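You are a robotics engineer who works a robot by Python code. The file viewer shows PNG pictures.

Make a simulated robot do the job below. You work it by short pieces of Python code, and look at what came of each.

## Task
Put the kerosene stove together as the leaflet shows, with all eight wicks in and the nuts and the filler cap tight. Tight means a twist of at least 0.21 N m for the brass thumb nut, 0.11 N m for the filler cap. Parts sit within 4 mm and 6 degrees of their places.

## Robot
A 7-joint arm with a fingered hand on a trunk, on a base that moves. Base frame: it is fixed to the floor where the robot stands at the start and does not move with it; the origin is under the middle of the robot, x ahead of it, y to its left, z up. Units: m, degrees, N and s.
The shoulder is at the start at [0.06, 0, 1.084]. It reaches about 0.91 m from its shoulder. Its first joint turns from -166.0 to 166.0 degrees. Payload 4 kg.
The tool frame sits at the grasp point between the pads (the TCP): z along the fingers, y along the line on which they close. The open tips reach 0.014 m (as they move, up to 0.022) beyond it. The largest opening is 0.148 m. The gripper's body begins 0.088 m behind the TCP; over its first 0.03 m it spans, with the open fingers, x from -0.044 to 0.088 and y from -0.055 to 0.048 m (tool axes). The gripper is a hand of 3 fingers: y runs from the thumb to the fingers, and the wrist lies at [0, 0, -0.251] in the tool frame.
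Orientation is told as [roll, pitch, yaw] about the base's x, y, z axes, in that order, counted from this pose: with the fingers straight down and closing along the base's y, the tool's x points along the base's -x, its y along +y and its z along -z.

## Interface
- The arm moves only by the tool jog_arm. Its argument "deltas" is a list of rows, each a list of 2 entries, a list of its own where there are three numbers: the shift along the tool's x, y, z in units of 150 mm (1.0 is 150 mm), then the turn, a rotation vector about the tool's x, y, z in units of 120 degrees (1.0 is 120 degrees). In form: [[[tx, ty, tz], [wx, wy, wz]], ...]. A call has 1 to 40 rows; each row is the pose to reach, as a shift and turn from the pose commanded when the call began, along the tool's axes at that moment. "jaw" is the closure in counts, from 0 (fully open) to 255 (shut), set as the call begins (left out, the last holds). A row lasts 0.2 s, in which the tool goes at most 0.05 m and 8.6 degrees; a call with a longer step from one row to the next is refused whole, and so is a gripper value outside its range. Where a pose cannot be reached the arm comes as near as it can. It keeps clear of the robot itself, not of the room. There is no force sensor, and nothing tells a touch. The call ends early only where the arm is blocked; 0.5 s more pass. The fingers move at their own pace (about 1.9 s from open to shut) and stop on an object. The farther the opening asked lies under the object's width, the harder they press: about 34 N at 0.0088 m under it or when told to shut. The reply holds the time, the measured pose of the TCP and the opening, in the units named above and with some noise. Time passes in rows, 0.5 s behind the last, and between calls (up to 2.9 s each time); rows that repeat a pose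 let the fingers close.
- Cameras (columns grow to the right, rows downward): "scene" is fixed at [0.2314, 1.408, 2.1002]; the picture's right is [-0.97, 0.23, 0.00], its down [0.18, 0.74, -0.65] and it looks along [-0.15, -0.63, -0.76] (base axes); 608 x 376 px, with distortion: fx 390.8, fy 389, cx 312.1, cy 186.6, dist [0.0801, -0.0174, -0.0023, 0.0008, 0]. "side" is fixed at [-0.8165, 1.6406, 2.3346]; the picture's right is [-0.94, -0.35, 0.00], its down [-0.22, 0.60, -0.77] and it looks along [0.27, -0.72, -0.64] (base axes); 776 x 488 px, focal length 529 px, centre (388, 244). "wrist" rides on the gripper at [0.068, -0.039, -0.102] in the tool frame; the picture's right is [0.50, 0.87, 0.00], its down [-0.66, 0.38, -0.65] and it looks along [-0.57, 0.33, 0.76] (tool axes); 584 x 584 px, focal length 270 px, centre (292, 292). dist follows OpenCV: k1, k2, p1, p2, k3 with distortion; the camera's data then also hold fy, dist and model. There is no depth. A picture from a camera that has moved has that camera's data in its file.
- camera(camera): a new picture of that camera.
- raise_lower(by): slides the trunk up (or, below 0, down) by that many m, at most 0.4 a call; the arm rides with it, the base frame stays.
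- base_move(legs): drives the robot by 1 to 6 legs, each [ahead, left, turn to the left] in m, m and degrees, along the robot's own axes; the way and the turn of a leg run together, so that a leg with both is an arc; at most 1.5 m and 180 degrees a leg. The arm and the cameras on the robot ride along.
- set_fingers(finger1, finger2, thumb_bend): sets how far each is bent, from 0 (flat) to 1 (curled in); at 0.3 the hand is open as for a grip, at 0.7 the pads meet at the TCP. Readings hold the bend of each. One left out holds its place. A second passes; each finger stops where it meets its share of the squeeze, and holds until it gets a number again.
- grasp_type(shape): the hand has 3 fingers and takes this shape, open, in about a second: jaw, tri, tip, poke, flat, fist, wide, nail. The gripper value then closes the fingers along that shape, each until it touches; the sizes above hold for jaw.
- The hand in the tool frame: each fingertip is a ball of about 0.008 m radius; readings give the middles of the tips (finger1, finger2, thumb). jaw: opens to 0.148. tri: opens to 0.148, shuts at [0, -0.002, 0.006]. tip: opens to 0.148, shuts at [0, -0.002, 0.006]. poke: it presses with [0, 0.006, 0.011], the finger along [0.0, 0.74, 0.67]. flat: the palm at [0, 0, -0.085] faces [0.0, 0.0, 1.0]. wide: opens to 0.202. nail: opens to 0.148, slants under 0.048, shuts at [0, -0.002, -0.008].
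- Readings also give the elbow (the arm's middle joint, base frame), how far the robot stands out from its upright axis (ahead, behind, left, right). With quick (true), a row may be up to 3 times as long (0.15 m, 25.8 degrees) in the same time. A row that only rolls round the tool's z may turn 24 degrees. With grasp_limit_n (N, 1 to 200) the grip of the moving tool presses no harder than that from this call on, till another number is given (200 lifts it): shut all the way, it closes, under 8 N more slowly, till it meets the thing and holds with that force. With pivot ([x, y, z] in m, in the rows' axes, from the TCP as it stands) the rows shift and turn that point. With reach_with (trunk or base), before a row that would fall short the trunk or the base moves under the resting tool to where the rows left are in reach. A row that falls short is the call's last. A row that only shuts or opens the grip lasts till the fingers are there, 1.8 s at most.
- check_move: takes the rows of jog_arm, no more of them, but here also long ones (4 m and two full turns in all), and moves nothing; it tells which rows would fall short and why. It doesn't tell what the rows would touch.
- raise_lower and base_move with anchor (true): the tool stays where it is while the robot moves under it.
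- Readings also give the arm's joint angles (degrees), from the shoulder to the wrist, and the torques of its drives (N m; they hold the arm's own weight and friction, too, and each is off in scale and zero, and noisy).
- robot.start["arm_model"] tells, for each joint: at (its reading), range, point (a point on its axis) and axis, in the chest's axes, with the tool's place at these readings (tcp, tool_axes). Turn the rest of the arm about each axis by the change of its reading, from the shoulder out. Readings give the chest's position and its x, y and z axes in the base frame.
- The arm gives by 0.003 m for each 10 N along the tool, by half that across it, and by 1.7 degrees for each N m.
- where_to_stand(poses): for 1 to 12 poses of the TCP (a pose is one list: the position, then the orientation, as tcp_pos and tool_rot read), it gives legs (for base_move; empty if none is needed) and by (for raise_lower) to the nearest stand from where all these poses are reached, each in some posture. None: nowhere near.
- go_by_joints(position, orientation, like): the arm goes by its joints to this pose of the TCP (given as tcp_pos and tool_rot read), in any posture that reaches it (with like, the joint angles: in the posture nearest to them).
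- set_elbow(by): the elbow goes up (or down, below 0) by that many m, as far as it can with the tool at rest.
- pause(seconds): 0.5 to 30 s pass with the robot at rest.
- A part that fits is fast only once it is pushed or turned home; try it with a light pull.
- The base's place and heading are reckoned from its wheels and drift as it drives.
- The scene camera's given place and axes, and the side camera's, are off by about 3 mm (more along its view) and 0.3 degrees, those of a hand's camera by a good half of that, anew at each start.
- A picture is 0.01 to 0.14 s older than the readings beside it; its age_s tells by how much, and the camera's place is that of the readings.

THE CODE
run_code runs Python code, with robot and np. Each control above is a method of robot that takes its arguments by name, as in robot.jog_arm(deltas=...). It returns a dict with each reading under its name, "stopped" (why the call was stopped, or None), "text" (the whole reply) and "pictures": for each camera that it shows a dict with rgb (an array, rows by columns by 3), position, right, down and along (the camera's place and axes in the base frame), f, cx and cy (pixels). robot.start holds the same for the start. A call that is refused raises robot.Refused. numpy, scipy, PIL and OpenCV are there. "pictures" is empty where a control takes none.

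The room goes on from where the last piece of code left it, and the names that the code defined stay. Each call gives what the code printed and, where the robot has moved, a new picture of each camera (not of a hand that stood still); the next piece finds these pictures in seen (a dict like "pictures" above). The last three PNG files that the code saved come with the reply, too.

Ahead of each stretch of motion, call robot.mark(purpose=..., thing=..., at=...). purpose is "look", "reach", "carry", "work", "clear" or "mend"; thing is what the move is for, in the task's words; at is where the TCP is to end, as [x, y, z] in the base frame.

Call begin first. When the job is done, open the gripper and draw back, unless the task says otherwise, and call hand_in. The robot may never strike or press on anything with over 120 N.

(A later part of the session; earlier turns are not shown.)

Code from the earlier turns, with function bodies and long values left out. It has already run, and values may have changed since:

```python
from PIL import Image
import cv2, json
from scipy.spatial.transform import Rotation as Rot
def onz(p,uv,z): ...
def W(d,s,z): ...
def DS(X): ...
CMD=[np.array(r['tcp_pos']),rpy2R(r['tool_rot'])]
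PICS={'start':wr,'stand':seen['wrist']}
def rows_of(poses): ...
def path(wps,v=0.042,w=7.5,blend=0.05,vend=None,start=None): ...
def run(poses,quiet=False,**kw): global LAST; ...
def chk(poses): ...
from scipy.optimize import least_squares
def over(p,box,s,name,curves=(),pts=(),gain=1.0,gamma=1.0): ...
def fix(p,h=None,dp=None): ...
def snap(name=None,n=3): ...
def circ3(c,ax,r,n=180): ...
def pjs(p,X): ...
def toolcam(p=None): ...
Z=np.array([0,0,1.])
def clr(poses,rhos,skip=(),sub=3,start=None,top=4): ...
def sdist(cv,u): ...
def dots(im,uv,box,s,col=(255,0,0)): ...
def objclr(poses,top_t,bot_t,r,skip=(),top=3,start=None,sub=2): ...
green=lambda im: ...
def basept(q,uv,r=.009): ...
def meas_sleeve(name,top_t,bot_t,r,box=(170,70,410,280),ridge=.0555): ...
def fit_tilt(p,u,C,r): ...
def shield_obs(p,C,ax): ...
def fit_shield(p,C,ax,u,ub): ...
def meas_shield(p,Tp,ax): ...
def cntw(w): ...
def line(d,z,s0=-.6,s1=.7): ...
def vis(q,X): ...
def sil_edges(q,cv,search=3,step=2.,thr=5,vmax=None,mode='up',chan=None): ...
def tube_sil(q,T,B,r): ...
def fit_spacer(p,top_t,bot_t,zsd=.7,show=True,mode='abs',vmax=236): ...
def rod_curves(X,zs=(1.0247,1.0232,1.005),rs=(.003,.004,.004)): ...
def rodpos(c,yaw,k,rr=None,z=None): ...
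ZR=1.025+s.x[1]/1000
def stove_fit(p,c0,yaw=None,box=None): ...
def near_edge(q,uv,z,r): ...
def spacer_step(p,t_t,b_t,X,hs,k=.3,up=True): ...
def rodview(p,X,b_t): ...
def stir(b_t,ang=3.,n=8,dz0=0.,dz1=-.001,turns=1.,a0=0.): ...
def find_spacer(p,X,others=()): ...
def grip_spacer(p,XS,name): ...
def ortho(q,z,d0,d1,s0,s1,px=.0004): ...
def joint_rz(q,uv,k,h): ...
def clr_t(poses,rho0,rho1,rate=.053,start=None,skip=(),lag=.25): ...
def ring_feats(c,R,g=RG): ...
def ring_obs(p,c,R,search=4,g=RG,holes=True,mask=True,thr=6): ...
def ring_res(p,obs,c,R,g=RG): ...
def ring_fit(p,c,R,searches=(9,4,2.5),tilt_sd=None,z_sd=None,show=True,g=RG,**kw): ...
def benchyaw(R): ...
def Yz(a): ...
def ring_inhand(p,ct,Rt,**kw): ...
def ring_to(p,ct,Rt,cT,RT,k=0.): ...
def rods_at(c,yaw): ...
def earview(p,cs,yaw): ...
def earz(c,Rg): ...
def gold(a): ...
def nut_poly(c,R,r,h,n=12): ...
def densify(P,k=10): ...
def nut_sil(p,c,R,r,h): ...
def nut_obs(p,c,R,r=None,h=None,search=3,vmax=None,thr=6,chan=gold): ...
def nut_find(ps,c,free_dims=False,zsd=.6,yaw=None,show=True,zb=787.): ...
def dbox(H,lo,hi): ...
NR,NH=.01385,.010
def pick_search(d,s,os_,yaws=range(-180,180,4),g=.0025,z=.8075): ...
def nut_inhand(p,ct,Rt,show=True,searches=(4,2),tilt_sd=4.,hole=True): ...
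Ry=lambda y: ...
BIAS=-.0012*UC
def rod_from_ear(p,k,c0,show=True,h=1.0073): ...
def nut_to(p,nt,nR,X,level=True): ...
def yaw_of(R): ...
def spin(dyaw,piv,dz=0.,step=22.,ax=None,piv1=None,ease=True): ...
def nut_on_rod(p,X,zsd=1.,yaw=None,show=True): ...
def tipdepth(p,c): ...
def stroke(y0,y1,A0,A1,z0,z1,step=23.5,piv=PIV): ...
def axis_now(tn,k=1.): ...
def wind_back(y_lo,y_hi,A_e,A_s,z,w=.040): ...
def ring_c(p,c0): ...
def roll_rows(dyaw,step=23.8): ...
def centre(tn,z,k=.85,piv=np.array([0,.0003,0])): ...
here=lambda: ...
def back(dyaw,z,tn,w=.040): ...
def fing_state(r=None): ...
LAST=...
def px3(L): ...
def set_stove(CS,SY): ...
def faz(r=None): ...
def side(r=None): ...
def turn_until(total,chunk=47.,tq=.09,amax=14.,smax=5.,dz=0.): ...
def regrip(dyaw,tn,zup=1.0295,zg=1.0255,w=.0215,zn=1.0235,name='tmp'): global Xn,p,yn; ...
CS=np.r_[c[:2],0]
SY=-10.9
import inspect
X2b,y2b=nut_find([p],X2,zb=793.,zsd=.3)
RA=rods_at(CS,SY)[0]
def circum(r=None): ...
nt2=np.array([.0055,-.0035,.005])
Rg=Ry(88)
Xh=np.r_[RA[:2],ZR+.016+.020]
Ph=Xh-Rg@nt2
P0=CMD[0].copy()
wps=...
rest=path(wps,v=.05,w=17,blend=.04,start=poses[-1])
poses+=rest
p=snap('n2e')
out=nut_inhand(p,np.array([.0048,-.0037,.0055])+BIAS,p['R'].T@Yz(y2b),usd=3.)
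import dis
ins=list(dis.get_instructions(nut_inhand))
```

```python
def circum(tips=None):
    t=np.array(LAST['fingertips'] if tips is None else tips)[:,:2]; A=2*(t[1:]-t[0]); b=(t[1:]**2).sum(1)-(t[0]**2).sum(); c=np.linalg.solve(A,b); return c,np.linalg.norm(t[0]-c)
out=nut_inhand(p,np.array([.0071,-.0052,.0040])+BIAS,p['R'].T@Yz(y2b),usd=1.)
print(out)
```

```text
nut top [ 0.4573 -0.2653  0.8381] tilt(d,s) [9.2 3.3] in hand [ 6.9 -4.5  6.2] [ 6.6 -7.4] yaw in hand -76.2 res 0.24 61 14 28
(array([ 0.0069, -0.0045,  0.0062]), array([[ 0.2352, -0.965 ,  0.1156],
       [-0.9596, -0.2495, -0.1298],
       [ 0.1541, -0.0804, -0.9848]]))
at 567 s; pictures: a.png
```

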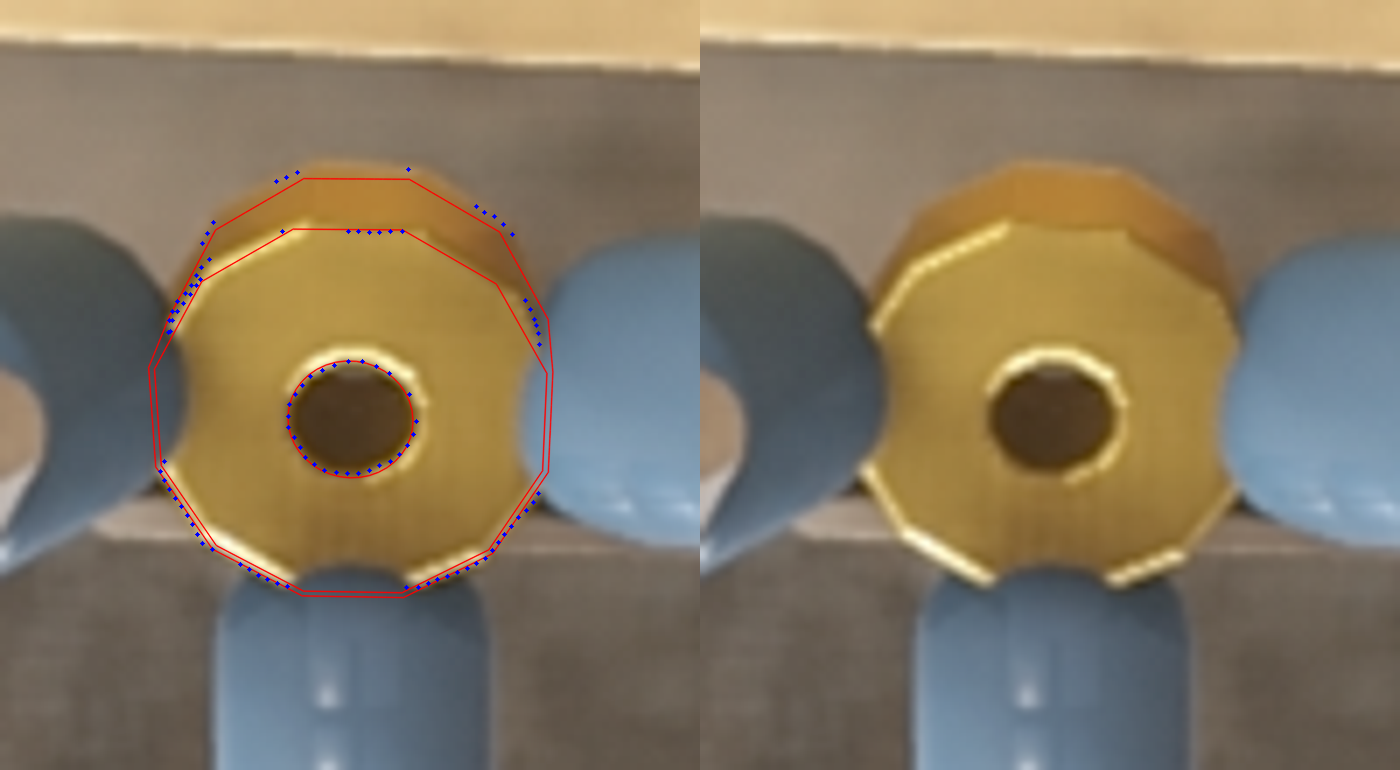

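```python
def nut_fit2(p,ct,Rt,searches=(4,2.5,1.8),tilt_sd=10.,show=True,zp=None):
    tc=toolcam(p) if toolcam.__code__.co_argcount>=1 else toolcam()
    return tc
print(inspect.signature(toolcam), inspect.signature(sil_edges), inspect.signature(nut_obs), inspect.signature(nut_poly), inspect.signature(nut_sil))
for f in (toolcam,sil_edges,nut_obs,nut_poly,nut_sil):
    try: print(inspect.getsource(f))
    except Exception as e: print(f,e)
```

```text
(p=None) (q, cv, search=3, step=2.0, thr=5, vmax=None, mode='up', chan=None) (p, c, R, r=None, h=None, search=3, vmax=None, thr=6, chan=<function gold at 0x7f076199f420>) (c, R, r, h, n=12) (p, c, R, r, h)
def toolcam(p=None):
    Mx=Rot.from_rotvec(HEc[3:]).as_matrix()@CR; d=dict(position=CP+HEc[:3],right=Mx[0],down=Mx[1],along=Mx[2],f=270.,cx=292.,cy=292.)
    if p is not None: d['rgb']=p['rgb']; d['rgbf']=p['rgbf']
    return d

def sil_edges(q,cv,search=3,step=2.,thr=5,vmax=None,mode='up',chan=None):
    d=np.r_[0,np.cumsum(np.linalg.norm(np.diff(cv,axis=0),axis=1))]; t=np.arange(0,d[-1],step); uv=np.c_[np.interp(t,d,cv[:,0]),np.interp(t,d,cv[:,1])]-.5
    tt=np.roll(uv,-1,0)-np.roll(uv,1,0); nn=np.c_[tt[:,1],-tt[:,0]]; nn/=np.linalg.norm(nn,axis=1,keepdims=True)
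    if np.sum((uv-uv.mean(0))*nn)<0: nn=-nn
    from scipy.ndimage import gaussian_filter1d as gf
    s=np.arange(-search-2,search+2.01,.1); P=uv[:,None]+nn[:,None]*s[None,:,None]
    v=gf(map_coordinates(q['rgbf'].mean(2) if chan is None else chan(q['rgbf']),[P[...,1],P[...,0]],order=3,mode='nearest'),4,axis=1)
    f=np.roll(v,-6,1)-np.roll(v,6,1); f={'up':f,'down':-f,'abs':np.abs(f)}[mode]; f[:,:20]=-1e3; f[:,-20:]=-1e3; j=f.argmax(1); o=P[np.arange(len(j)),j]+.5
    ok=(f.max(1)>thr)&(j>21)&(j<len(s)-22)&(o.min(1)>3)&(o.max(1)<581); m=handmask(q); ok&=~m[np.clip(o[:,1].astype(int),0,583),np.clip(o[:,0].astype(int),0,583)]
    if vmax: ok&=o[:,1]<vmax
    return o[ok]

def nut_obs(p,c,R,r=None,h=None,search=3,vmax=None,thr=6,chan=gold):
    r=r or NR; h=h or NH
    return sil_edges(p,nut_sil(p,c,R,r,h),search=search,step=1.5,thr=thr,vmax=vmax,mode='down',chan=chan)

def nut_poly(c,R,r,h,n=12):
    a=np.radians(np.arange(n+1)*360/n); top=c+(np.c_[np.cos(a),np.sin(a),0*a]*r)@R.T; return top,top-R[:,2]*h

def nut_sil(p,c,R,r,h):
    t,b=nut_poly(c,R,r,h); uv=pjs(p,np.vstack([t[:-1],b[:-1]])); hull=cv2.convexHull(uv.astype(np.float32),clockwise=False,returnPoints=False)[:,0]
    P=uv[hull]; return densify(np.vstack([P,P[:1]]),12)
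at 567 s; pictures: none, as the robot has not moved
```

```python
def satc(a): return 255*(a[...,0]-a[...,2])/(a.sum(-1)+10)
def grn(a): return a[...,1]
def nut_fit3(p,ct,Rt,searches=(4,2.5,1.8),tilt_sd=10.,show=True,rod=False):
    tc=toolcam(p); tc['hm']=np.zeros((584,584),bool)
    tips=np.array(p['tips'])
    x=np.zeros(6)
    def pose(x): return ct+x[:3]/1000, Rot.from_rotvec(np.radians(x[3:])).as_matrix()@Rt
    tu=pjs(tc,tips+BIAS); tr=[270*.0092/((t-tc['position'])@tc['along']) for t in tips]
    def notf(o): 
        k=np.ones(len(o),bool)
        for u,r_ in zip(tu,tr): k&=np.linalg.norm(o-u,axis=1)>r_+1.5
        return o[k]
    for se in searches:
        c,R=pose(x)
        o=notf(sil_edges(tc,nut_sil(tc,c,R,NR,NH),search=se,step=1.2,thr=6,mode='down',chan=satc))
        top=densify(pjs(tc,nut_poly(c,R,NR-.0003,NH)[0]),12); o2=notf(sil_edges(tc,top,search=se*.8,step=1.2,thr=8,mode='down',chan=grn)); o2=o2[o2[:,1]<pjs(tc,c[None])[0,1]-14]
        o3=sil_edges(tc,pjs(tc,circ3(c,R[:,2],.0041,40)),search=se*.8,step=1.2,thr=15,mode='up',chan=grn)
        fs=.5 if se<3 else 1.
        def f(x):
            c,R=pose(x[:6])
            r=np.r_[sdist(nut_sil(tc,c,R,NR,NH),o),.6*sdist(densify(pjs(tc,nut_poly(c,R,NR-.0003,NH)[0]),12),o2),.4*sdist(pjs(tc,circ3(c,R[:,2],x[6]/1000,40)),o3)]
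            ax=R[:,2]
            return np.r_[np.sign(r)*fs*np.sqrt(np.log1p((r/fs)**2)),np.degrees(ax[:2])/tilt_sd*.3]
        s=least_squares(f,np.r_[x,4.1]); x=s.x[:6]
    c,R=pose(x); cw=p['tcp']+p['R']@c; aw=p['R']@R[:,2]
    print('nut top',DS(cw).round(4),'tilt(d,s)',np.degrees(DS(aw)[:2]).round(1),'in hand',(c*1000).round(1),np.degrees(R[:2,2]).round(1),'hole',s.x[6].round(2),'res',np.median(np.abs(s.fun)).round(2),len(o),len(o2),len(o3),'tips',(circum(p['tips'])[0]*1000).round(1))
    if show:
        u=pjs(tc,c[None])[0].astype(int); bx=(u[0]-50,u[1]-60,u[0]+50,u[1]+50); im=over(tc,bx,7,None,gamma=.8); im0=im.copy()
        for cv in (nut_sil(tc,c,R,NR,NH),densify(pjs(tc,nut_poly(c,R,NR-.0003,NH)[0]),12),pjs(tc,circ3(c,R[:,2],s.x[6]/1000,40))): cv2.polylines(im,[np.round(((cv-bx[:2])*7-.5)*16).astype(np.int32)],False,(255,0,0),1,cv2.LINE_AA,4)
        dots(im,np.vstack([o,o2,o3]),bx,7,(0,0,255)); Image.fromarray(np.hstack([im,im0])).save('a.png')
    return c,R
best=None
nt,nR=nut_fit3(p,np.array([.0075,-.005,.0045]),p['R'].T@Yz(y2b+5+6))
```

```text
nut top [ 0.4564 -0.2653  0.8355] tilt(d,s) [5.3 3.6] in hand [ 6.1 -4.1  8.7] [ 3.  -5.9] hole 4.14 res 0.21 78 45 35 tips [ 7.1 -5.2]
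at 567 s; pictures: a.png
```

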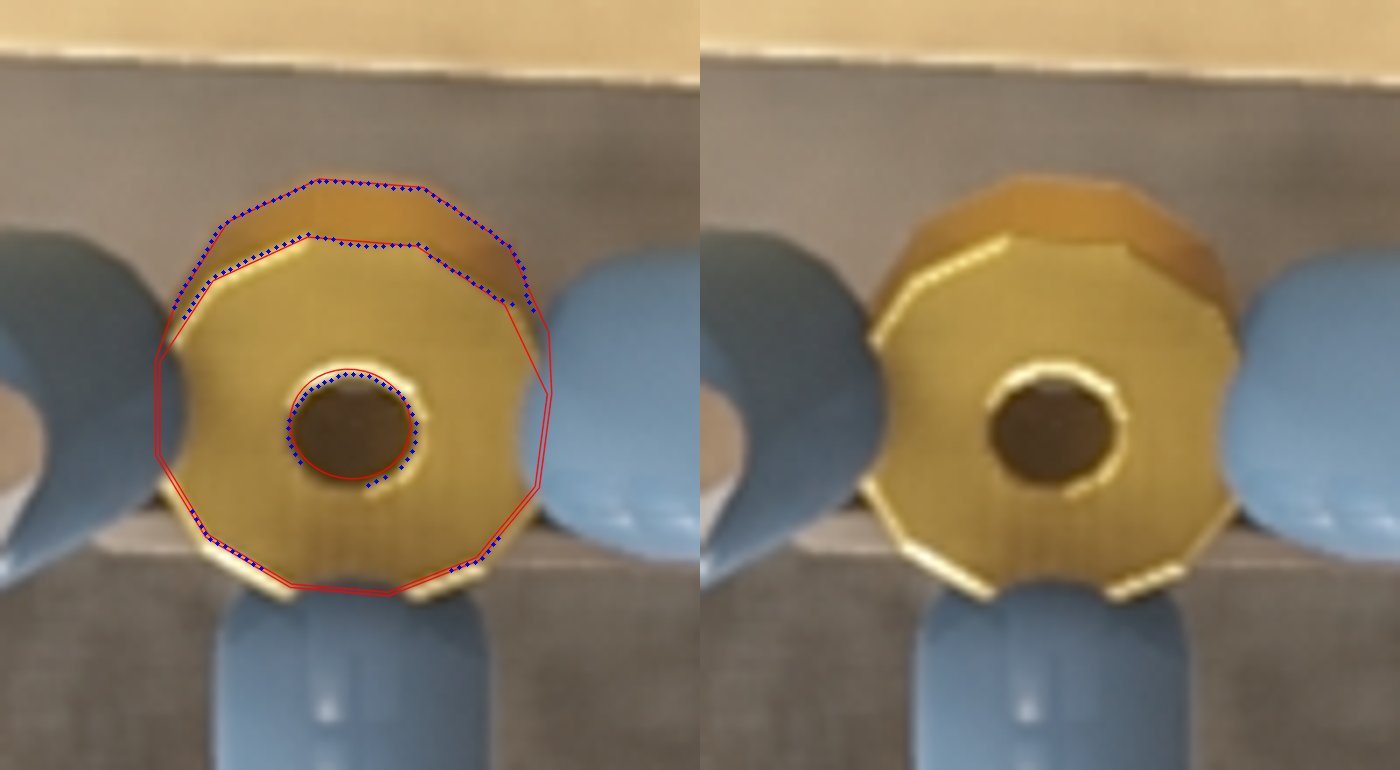

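```python
src=inspect.getsource(nut_fit3).replace("o=notf(sil_edges(tc,nut_sil(tc,c,R,NR,NH),search=se,step=1.2,thr=6,mode='down',chan=satc))",
"vc=pjs(tc,c[None])[0,1]; oa=sil_edges(tc,nut_sil(tc,c,R,NR,NH),search=se,step=1.2,thr=6,mode='down',chan=satc); ob=sil_edges(tc,nut_sil(tc,c,R,NR,NH),search=se,step=1.2,thr=10,mode='down',chan=gold); o=notf(np.vstack([oa[oa[:,1]<vc-10],ob[ob[:,1]>vc+5]]))")
NF3=src; exec(src)
nt,nR=nut_fit3(p,np.array([.0075,-.005,.0045]),nR)
```

```text
nut top [ 0.4585 -0.2652  0.84  ] tilt(d,s) [6.9 3.4] in hand [ 8.  -5.2  4.3] [ 4.5 -6.5] hole 4.11 res 0.11 74 47 45 tips [ 7.1 -5.2]
at 567 s; pictures: a.png
```

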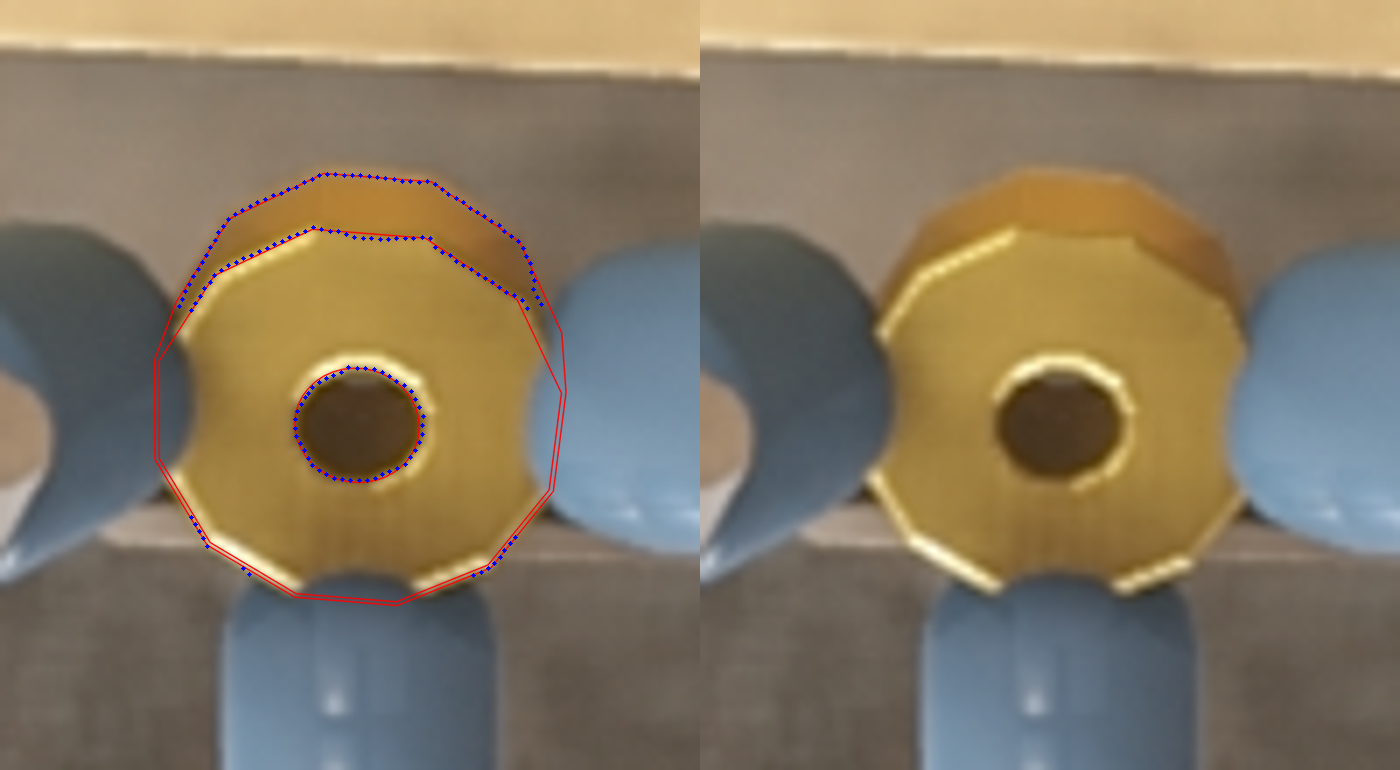

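```python
def level_R(yaw,nR):
    R=Ry(yaw); ax=R@nR[:,2]; v=np.cross(ax,Z); return Rot.from_rotvec(v/np.linalg.norm(v)*np.arcsin(np.linalg.norm(v))).as_matrix()@R
Rg=level_R(88,nR); print((Rg@nR[:,2]).round(3), np.degrees(DS(-Rg[:,2])[:2]))
OFF=np.array([.002,-.0015,-.001])
Xh=np.r_[RA[:2],ZR+.016+.014]; Ph=Xh-Rg@(nt-BIAS)-OFF
wps=[(W(.47,-.22,.90),Ry(165)),(W(.53,-.04,1.02),Ry(255)),(W(.60,.17,1.09),Ry(345)),(W(.69,.35,1.095),level_R(70,nR)),(Ph+[0,0,.012],Rg),(Ph,Rg)]
poses=path(wps,v=.05,w=17,blend=.04); print(len(poses))
c1=clr(poses[1:],.022,start=poses[0]); c2=objclr(poses[1:],nt,nt-nR[:,2]*.016,.014,start=poses[0])
txt=robot.check_move(deltas=rows_of(poses))['text']; print(txt)
if c1>.015 and c2>.008 and 'every row' in txt:
    r=run(poses,quick=True); fing_state(); p=snap('n2f'); nt,nR=nut_fit3(p,nt,nR)
    over(p,(192,140,392,340),5,'b.png',curves=[circ3(np.r_[RA[:2],ZR]+p['R']@BIAS,Z,.003,30),circ3(np.r_[CS[:2],1.0072]+p['R']@BIAS,Z,.086,200)])
```

```text
[-0.  0.  1.] [-7.4989  2.4658]
21
clear [('rodA', 0.0242), ('ring', 0.0311), ('flange', 0.0355), ('earA', 0.0388)]
obj clear [('rodA', 0.0162), ('ring', 0.0295), ('flange', 0.0336)]
every row is in reach
fingertips at the last pose, as now bent (base frame): [[0.794, 0.143, 1.055], [0.802, 0.168, 1.055], [0.827, 0.159, 1.057]]
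t 571.8 stopped None tcp [0.8041, 0.1592, 1.0607] ds [0.7099 0.4098 1.0607] rot [-6.6, 4.2, 87.9] w 0.0247 bend [0.64, 0.7, 0.61]
   q [6.3, 42.7, 50.3, 78.7, -40.2, 70.2, -149.2] tau [-0.46, -17.09, 3.96, -5.9, -0.08, -0.16, 0.02] err_mm [ 0.4 -2.3  0.5] trunk [-0.572, 0.018]
w 0.0247 az [-3.  6.  0.] rho [20.5  7.9 22. ] z [4.5 4.7 4.9] J7 0.02 J1,5,6 [-0.46, -0.08, -0.16]
nut top [0.7179 0.4032 1.0558] tilt(d,s) [-2.1 -0.8] in hand [ 8.3 -5.1  5.7] [ 4.4 -4.2] hole 4.26 res 0.08 71 49 45 tips [ 8.5 -5.9]
at 572 s; pictures: scene, wrist, side, a.png, b.png
```

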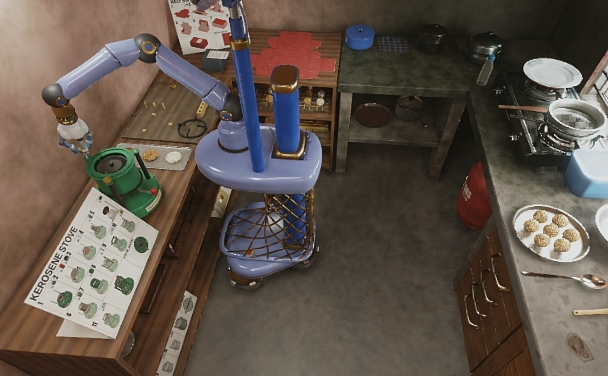

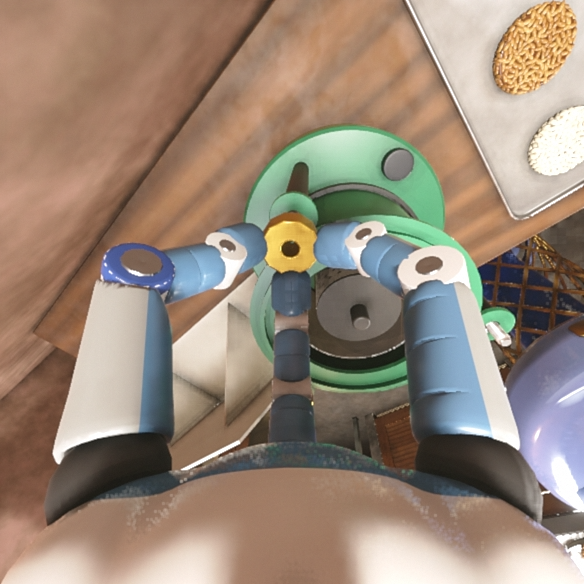

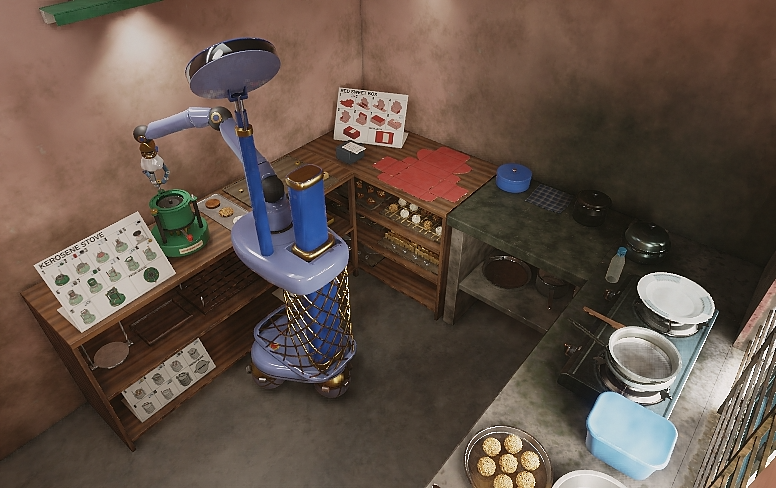

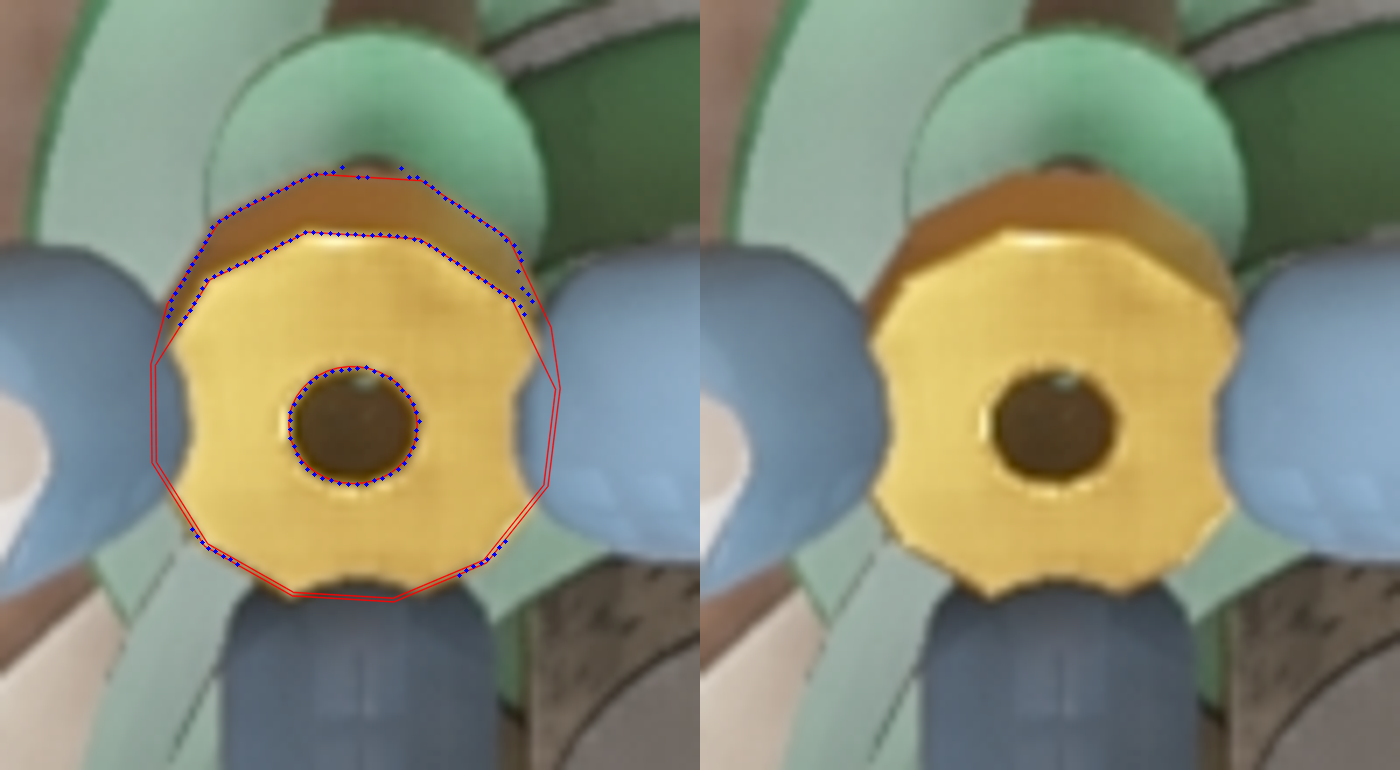

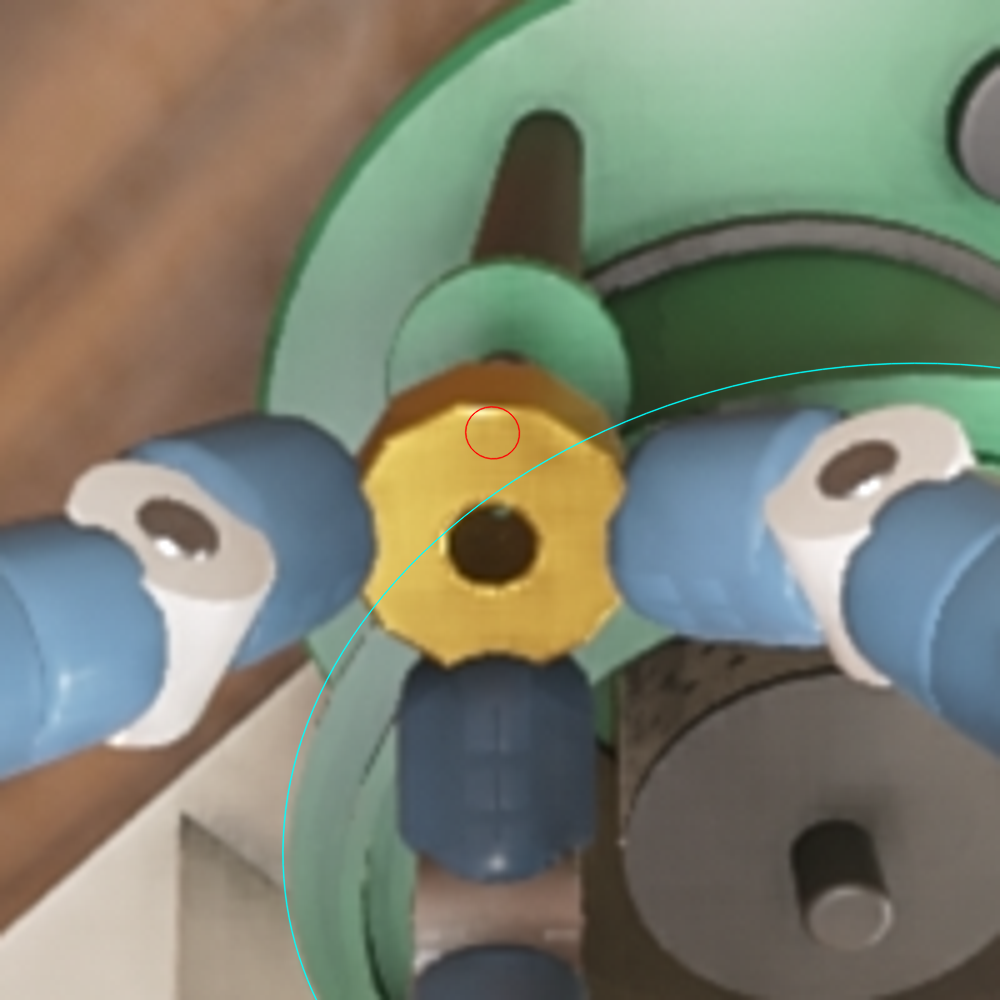

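```python
ks=list(PICS.keys()); print(ks[-45:])
ims=[]
for k in ks[-45:]:
    try:
        q=fix(PICS[k])
    except Exception as e: continue
    X=np.r_[RA[:2],1.016]
    if (X-q['position'])@q['along']<.03: continue
    u=pjs(q,X[None])[0]
    if not(35<u[0]<549 and 35<u[1]<470): continue
    u=u.astype(int); im=over(q,(u[0]-35,u[1]-35,u[0]+35,u[1]+35),3,None,gamma=.8); cv2.putText(im,k,(3,14),0,.5,(255,0,0),1); ims.append(im)
while len(ims)%7: ims.append(np.zeros_like(ims[0]))
Image.fromarray(np.vstack([np.hstack(ims[i:i+7]) for i in range(0,len(ims),7)])).save('a.png')
```

```text
['rg8', 'rg9', 'rg10', 'n1a', 'n1b', 'n1c', 'n1d', 'n1e', 'n1f', 'n1g', 'n1h', 'n1i', 'n1j', 'n1k', 'n1l', 'n1m', 'n1n', 'n1o', 'n1p', 'n1q', 'n1r', 'n1s', 'n1t', 'n1u', 'n1v', 'n1w', 'n1x', 'n1y', 'n1z', 'n1A', 'n1Ba', 'n1Bb', 'n1Bc', 'n1C', 'n1D', 'n1E', 'n1F', 'n1G', 'n1H', 'n2a', 'n2b', 'n2c', 'n2d', 'n2e', 'n2f']
at 572 s; pictures: a.png
```

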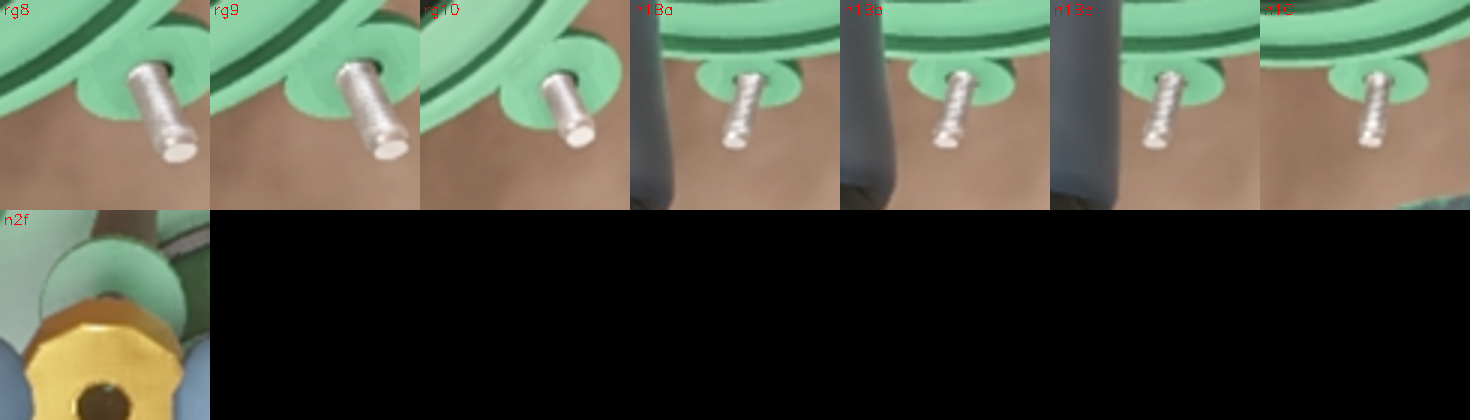

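```python
def ear_fit(q,X,r=None,z=1.0072,show=None,cs=None,chan=green):
    cs=CS if cs is None else cs
    x=np.r_[X[:2],r or .0155]
    for se in (5,2.5,1.8):
        C=np.r_[x[:2],z]
        cv=circ3(C,Z,x[2],120); ok=np.linalg.norm(cv[:,:2]-cs[:2],axis=1)>.089
        o=sil_edges(dict(q,hm=np.zeros((584,584),bool)),pjs(q,cv),search=se,step=1.,thr=5,mode='down',chan=lambda a:a[...,1])
        Xo=np.array([onz(q,u,z) for u in o]).reshape(-1,3); o=o[np.linalg.norm(Xo[:,:2]-cs[:2],axis=1)>.089]
        if 'keep' in q: o=o[q['keep'](o)]
        f=lambda y:np.r_[sdist(pjs(q,circ3(np.r_[y[:2]/1000,z],Z,y[2]/1000,120)),o),(y[2]-(r or .0155)*1000)*(100 if r else .01)]
        s=least_squares(f,x*1000,loss='cauchy',f_scale=.3); x=s.x/1000
    print('ear',DS(np.r_[x[:2],z]).round(4),'r',x[2].round(5),len(o),np.median(np.abs(s.fun)).round(2))
    return x,o
ims=[]
for k in ('rg10','n1Bb','n1C'):
    q=fix(PICS[k]); X=RA if k!='rg10' else onz(q,pjs(q,np.r_[RA[:2],1.016][None])[0]+[12,-9],1.0072)
    x,o=ear_fit(q,X,cs=CS if k!='rg10' else CS+(X-RA)*[1,1,0])
    u=pjs(q,np.r_[x[:2],1.014][None])[0].astype(int); bx=(u[0]-30,u[1]-30,u[0]+30,u[1]+30)
    im=over(q,bx,8,None,curves=[circ3(np.r_[x[:2],1.0072],Z,x[2],60),circ3(np.r_[x[:2],1.0072],Z,.003,60),circ3(np.r_[x[:2],ZR],Z,.003,60)],gamma=.9); dots(im,o,bx,8,(0,0,255)); ims.append(im)
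Image.fromarray(np.hstack(ims)).save('a.png')
over(p,(262,180,332,240),14,'b.png',gamma=.8)
```

```text
ear [0.7297 0.4089 1.0072] r 0.01505 82 0.1
ear [0.7222 0.4052 1.0072] r 0.01512 62 0.09
ear [0.7221 0.405  1.0072] r 0.01518 60 0.1
at 572 s; pictures: a.png, b.png
```

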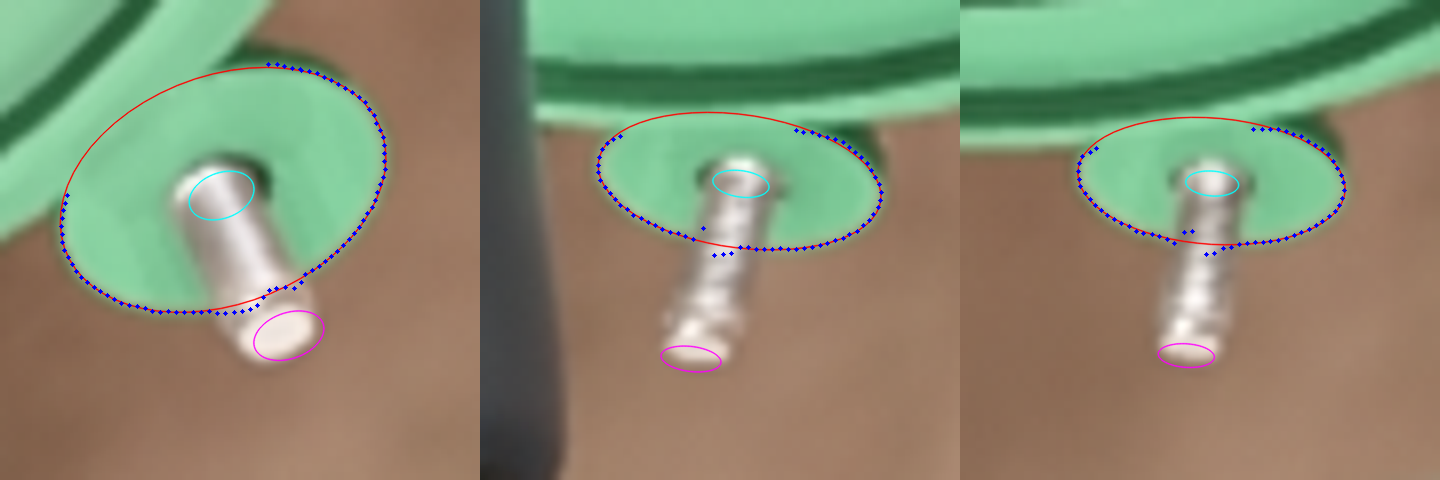

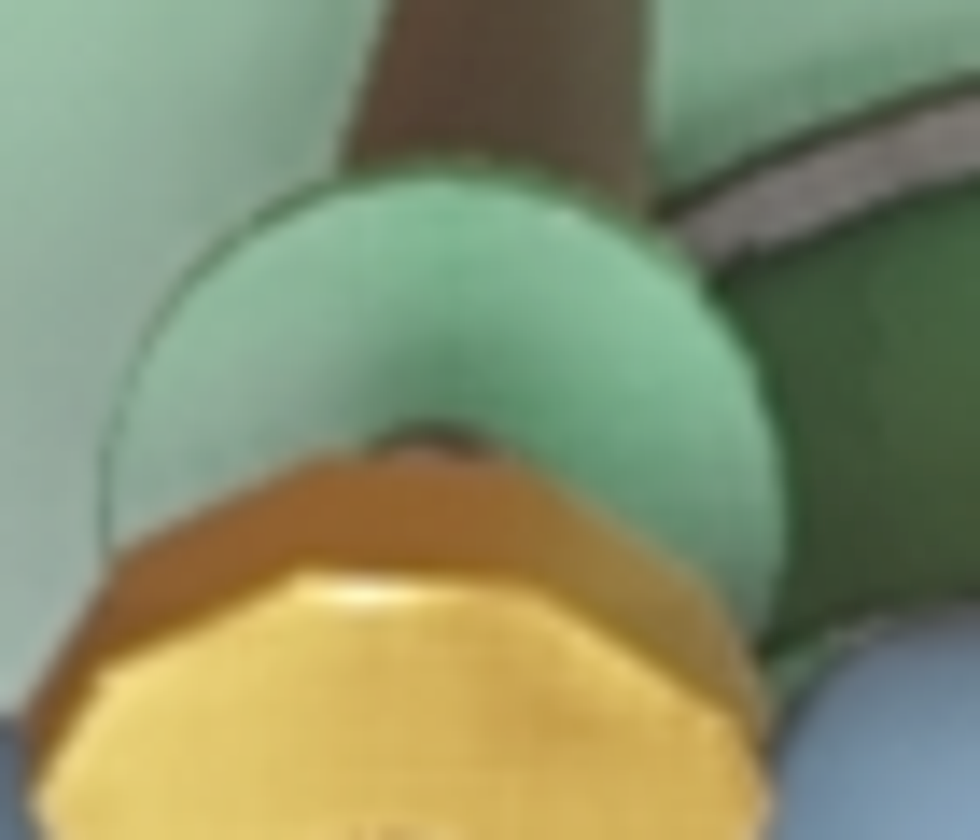

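```python
q=dict(p); un=pjs(toolcam(p),nt[None])[0]; q['keep']=lambda o:np.linalg.norm(o-(un+[0,-3]),axis=1)>32
bz=(p['R']@BIAS)[2]; print('bias',DS(p['R']@BIAS))
x,o=ear_fit(q,RA,z=1.0072+bz); 
x2,o2=ear_fit(q,RA,r=.0151,z=1.0072+bz)
bx=(262,180,332,240); im=over(q,bx,14,None,curves=[circ3(np.r_[x2[:2],1.0072+bz],Z,x2[2],60),circ3(np.r_[x2[:2],1.0072+bz],Z,.0035,60),circ3(np.r_[x2[:2],1.0072+bz],Z,.0045,60)],gamma=.9); dots(im,o2,bx,14,(0,0,255)); Image.fromarray(im).save('a.png')
cw=p['tcp']+p['R']@nt; aw=p['R']@nR[:,2]
print('nut top',DS(cw),'hub end',DS(cw-aw*.016),'ear',DS(np.r_[x2[:2],0]))
print('ring',DS(ring_c(p,CS)[0]),ring_c(p,CS)[1:])
```

```text
bias [-0.0009  0.0008 -0.0001]
ear [0.7173 0.4049 1.0071] r 0.01469 76 0.1
ear [0.7169 0.4052 1.0071] r 0.0151 77 0.19
nut top [0.7179 0.4032 1.0558] hub end [0.7185 0.4035 1.0398] ear [0.7169 0.4052 0.    ]
ring [0.6219 0.4225 1.0073] (np.float64(0.28734405009242453), 81)
at 572 s; pictures: a.png
```

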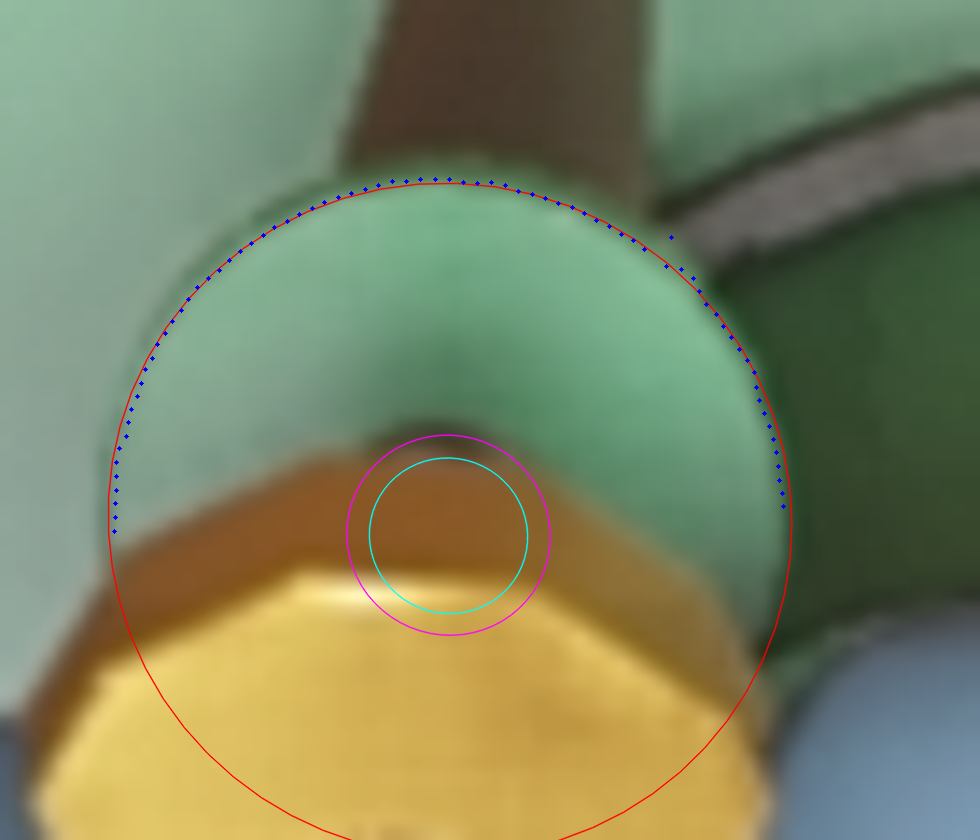

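```python
XA=W(.7174,.4050,0)
T=nut_to(p,nt,nR,np.r_[XA[:2],ZR+.016+.003])
r=run([((CMD[0]+T[0])/2+(T[0]-CMD[0])*[.5,.5,0],T[1]),T]); fing_state()
p=snap('n2g'); nt,nR=nut_fit3(p,nt,nR)
def earrel(p,XA):
    q=dict(p); un=pjs(toolcam(p),nt[None])[0]; q['keep']=lambda o:np.linalg.norm(o-(un+[0,-3]),axis=1)>32
    bz=(p['R']@BIAS)[2]; x,o=ear_fit(q,XA,z=1.0072+bz,r=.0147)
    u=pjs(q,np.r_[x[:2],1.0072][None])[0].astype(int); bx=(u[0]-40,u[1]-35,u[0]+40,u[1]+45); im=over(q,bx,10,None,curves=[circ3(np.r_[x[:2],1.0072+bz],Z,x[2],60),circ3(np.r_[x[:2],ZR+bz],Z,.003,60)],gamma=.9); dots(im,o,bx,10,(0,0,255)); Image.fromarray(im).save('b.png')
    cw=p['tcp']+p['R']@nt; aw=p['R']@nR[:,2]; print('hub end',DS(cw-aw*.016),'rel mm',DS(np.r_[x[:2],ZR]-(cw-aw*.016))*1000); return np.r_[x[:2],0]
XA2=earrel(p,XA)
```

```text
t 572.7 stopped None tcp [0.8046, 0.163, 1.0485] ds [0.7091 0.4136 1.0485] rot [-4.4, 4.7, 87.9] w 0.0247 bend [0.64, 0.7, 0.61]
   q [4.5, 44.7, 49.4, 76.6, -40.4, 72.4, -149.3] tau [0.1, -17.25, 4.27, -5.66, -0.15, -0.08, -0.01] err_mm [ 0.6 -0.3 -1.4] trunk [-0.572, 0.018]
w 0.0247 az [-3.  6.  0.] rho [20.5  7.9 22. ] z [4.5 4.7 4.9] J7 -0.01 J1,5,6 [0.1, -0.15, -0.08]
nut top [0.7168 0.4066 1.0445] tilt(d,s) [-0.3  0.2] in hand [ 8.4 -5.1  5.6] [ 4.5 -4. ] hole 4.29 res 0.09 74 49 44 tips [ 8.5 -5.9]
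ear [0.7172 0.4054 1.0071] r 0.0147 82 0.19
hub end [0.7169 0.4066 1.0285] rel mm [ 0.3003 -1.1958 -2.2306]
at 573 s; pictures: scene, wrist, side, a.png, b.png
```

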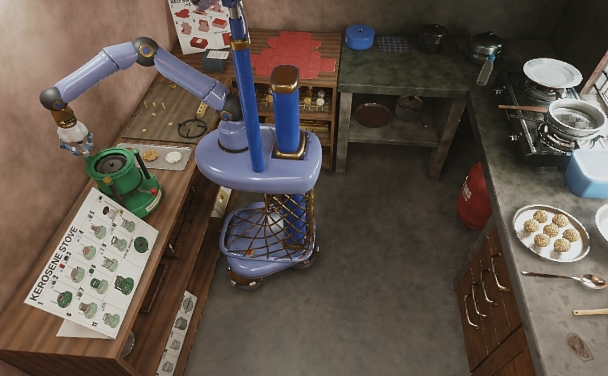

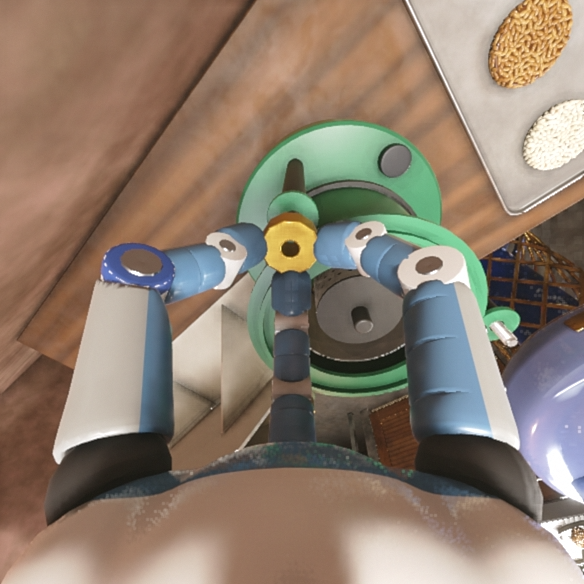

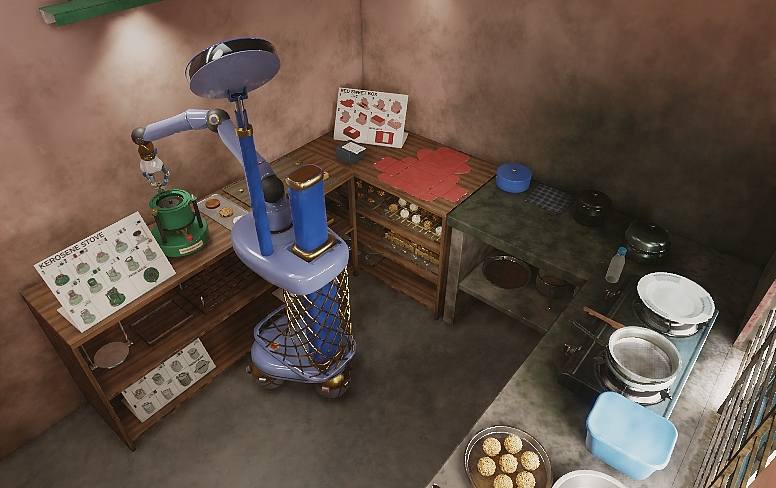

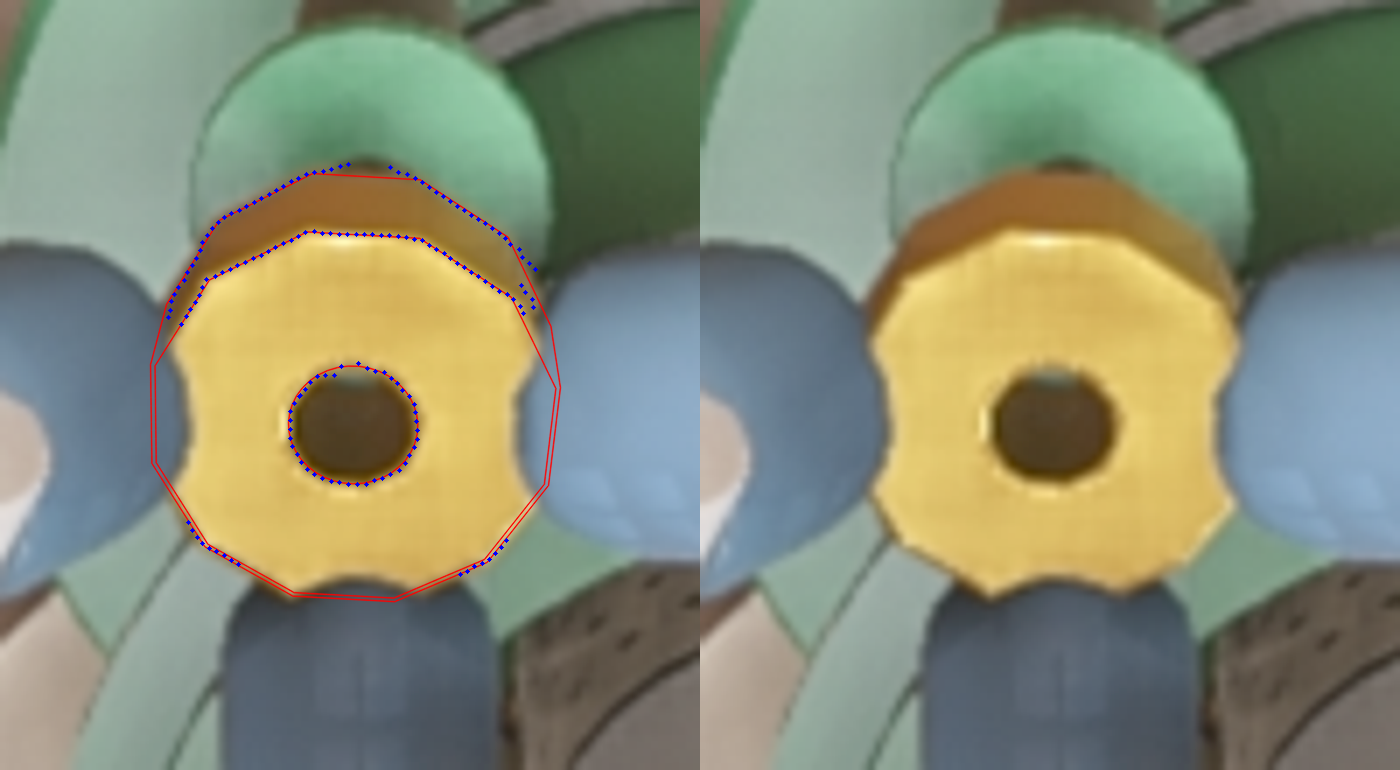

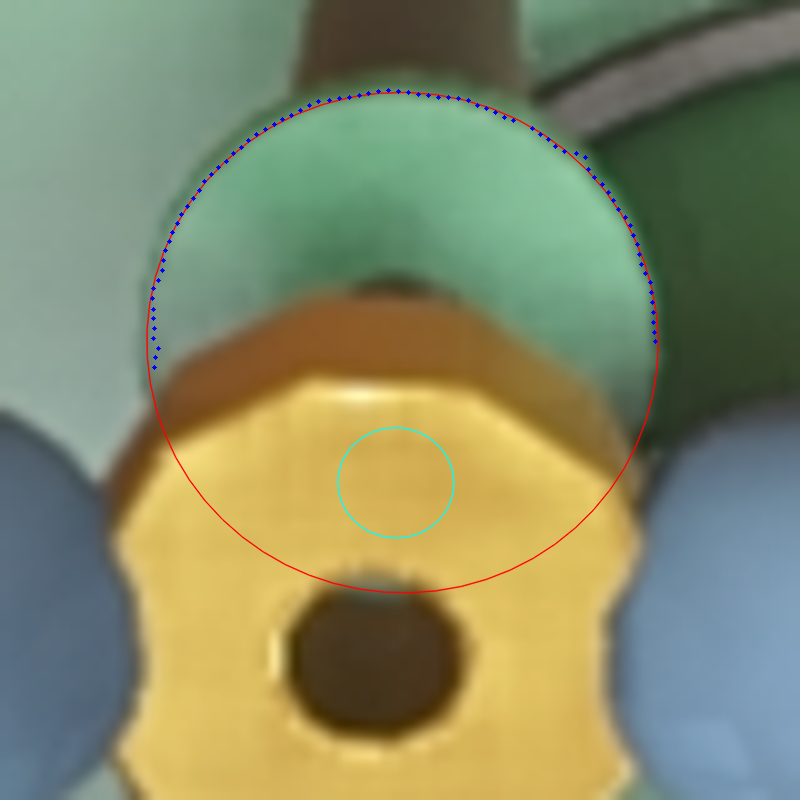

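```python
P0=CMD[0].copy(); dl=W(.0005,-.0011,0); R0=CMD[1].copy()
r=run([(P0+dl,R0),(P0+dl+[0,0,-.001],R0),(P0+dl+[0,0,-.0035],R0),(P0+dl+[0,0,-.0065],R0)]); fing_state()
p=snap('n2h'); nt,nR=nut_fit3(p,nt,nR); XA2=earrel(p,XA)
```

```text
t 573.6 stopped None tcp [0.8061, 0.1608, 1.0434] ds [0.7113 0.412  1.0434] rot [-4.4, 4.7, 87.9] w 0.0247 bend [0.64, 0.7, 0.61]
   q [4.5, 45.0, 49.2, 76.9, -40.7, 71.7, -149.1] tau [-0.36, -15.43, 3.36, -4.88, -0.15, -0.11, 0.02] err_mm [ 2.  -1.3  0. ] trunk [-0.572, 0.018]
w 0.0247 az [-3.  1.  0.] rho [20.5  8.6 22. ] z [4.5 4.  4.9] J7 0.02 J1,5,6 [-0.36, -0.15, -0.11]
nut top [0.7183 0.4056 1.0406] tilt(d,s) [-0.5  0.2] in hand [ 8.6 -5.3  4.8] [ 4.4 -4.1] hole 4.31 res 0.1 78 49 41 tips [ 7.9 -5.6]
ear [0.7174 0.4054 1.0071] r 0.0147 80 0.21
hub end [0.7184 0.4055 1.0246] rel mm [-0.9706 -0.0474  1.6585]
at 574 s; pictures: scene, wrist, side, a.png, b.png
```

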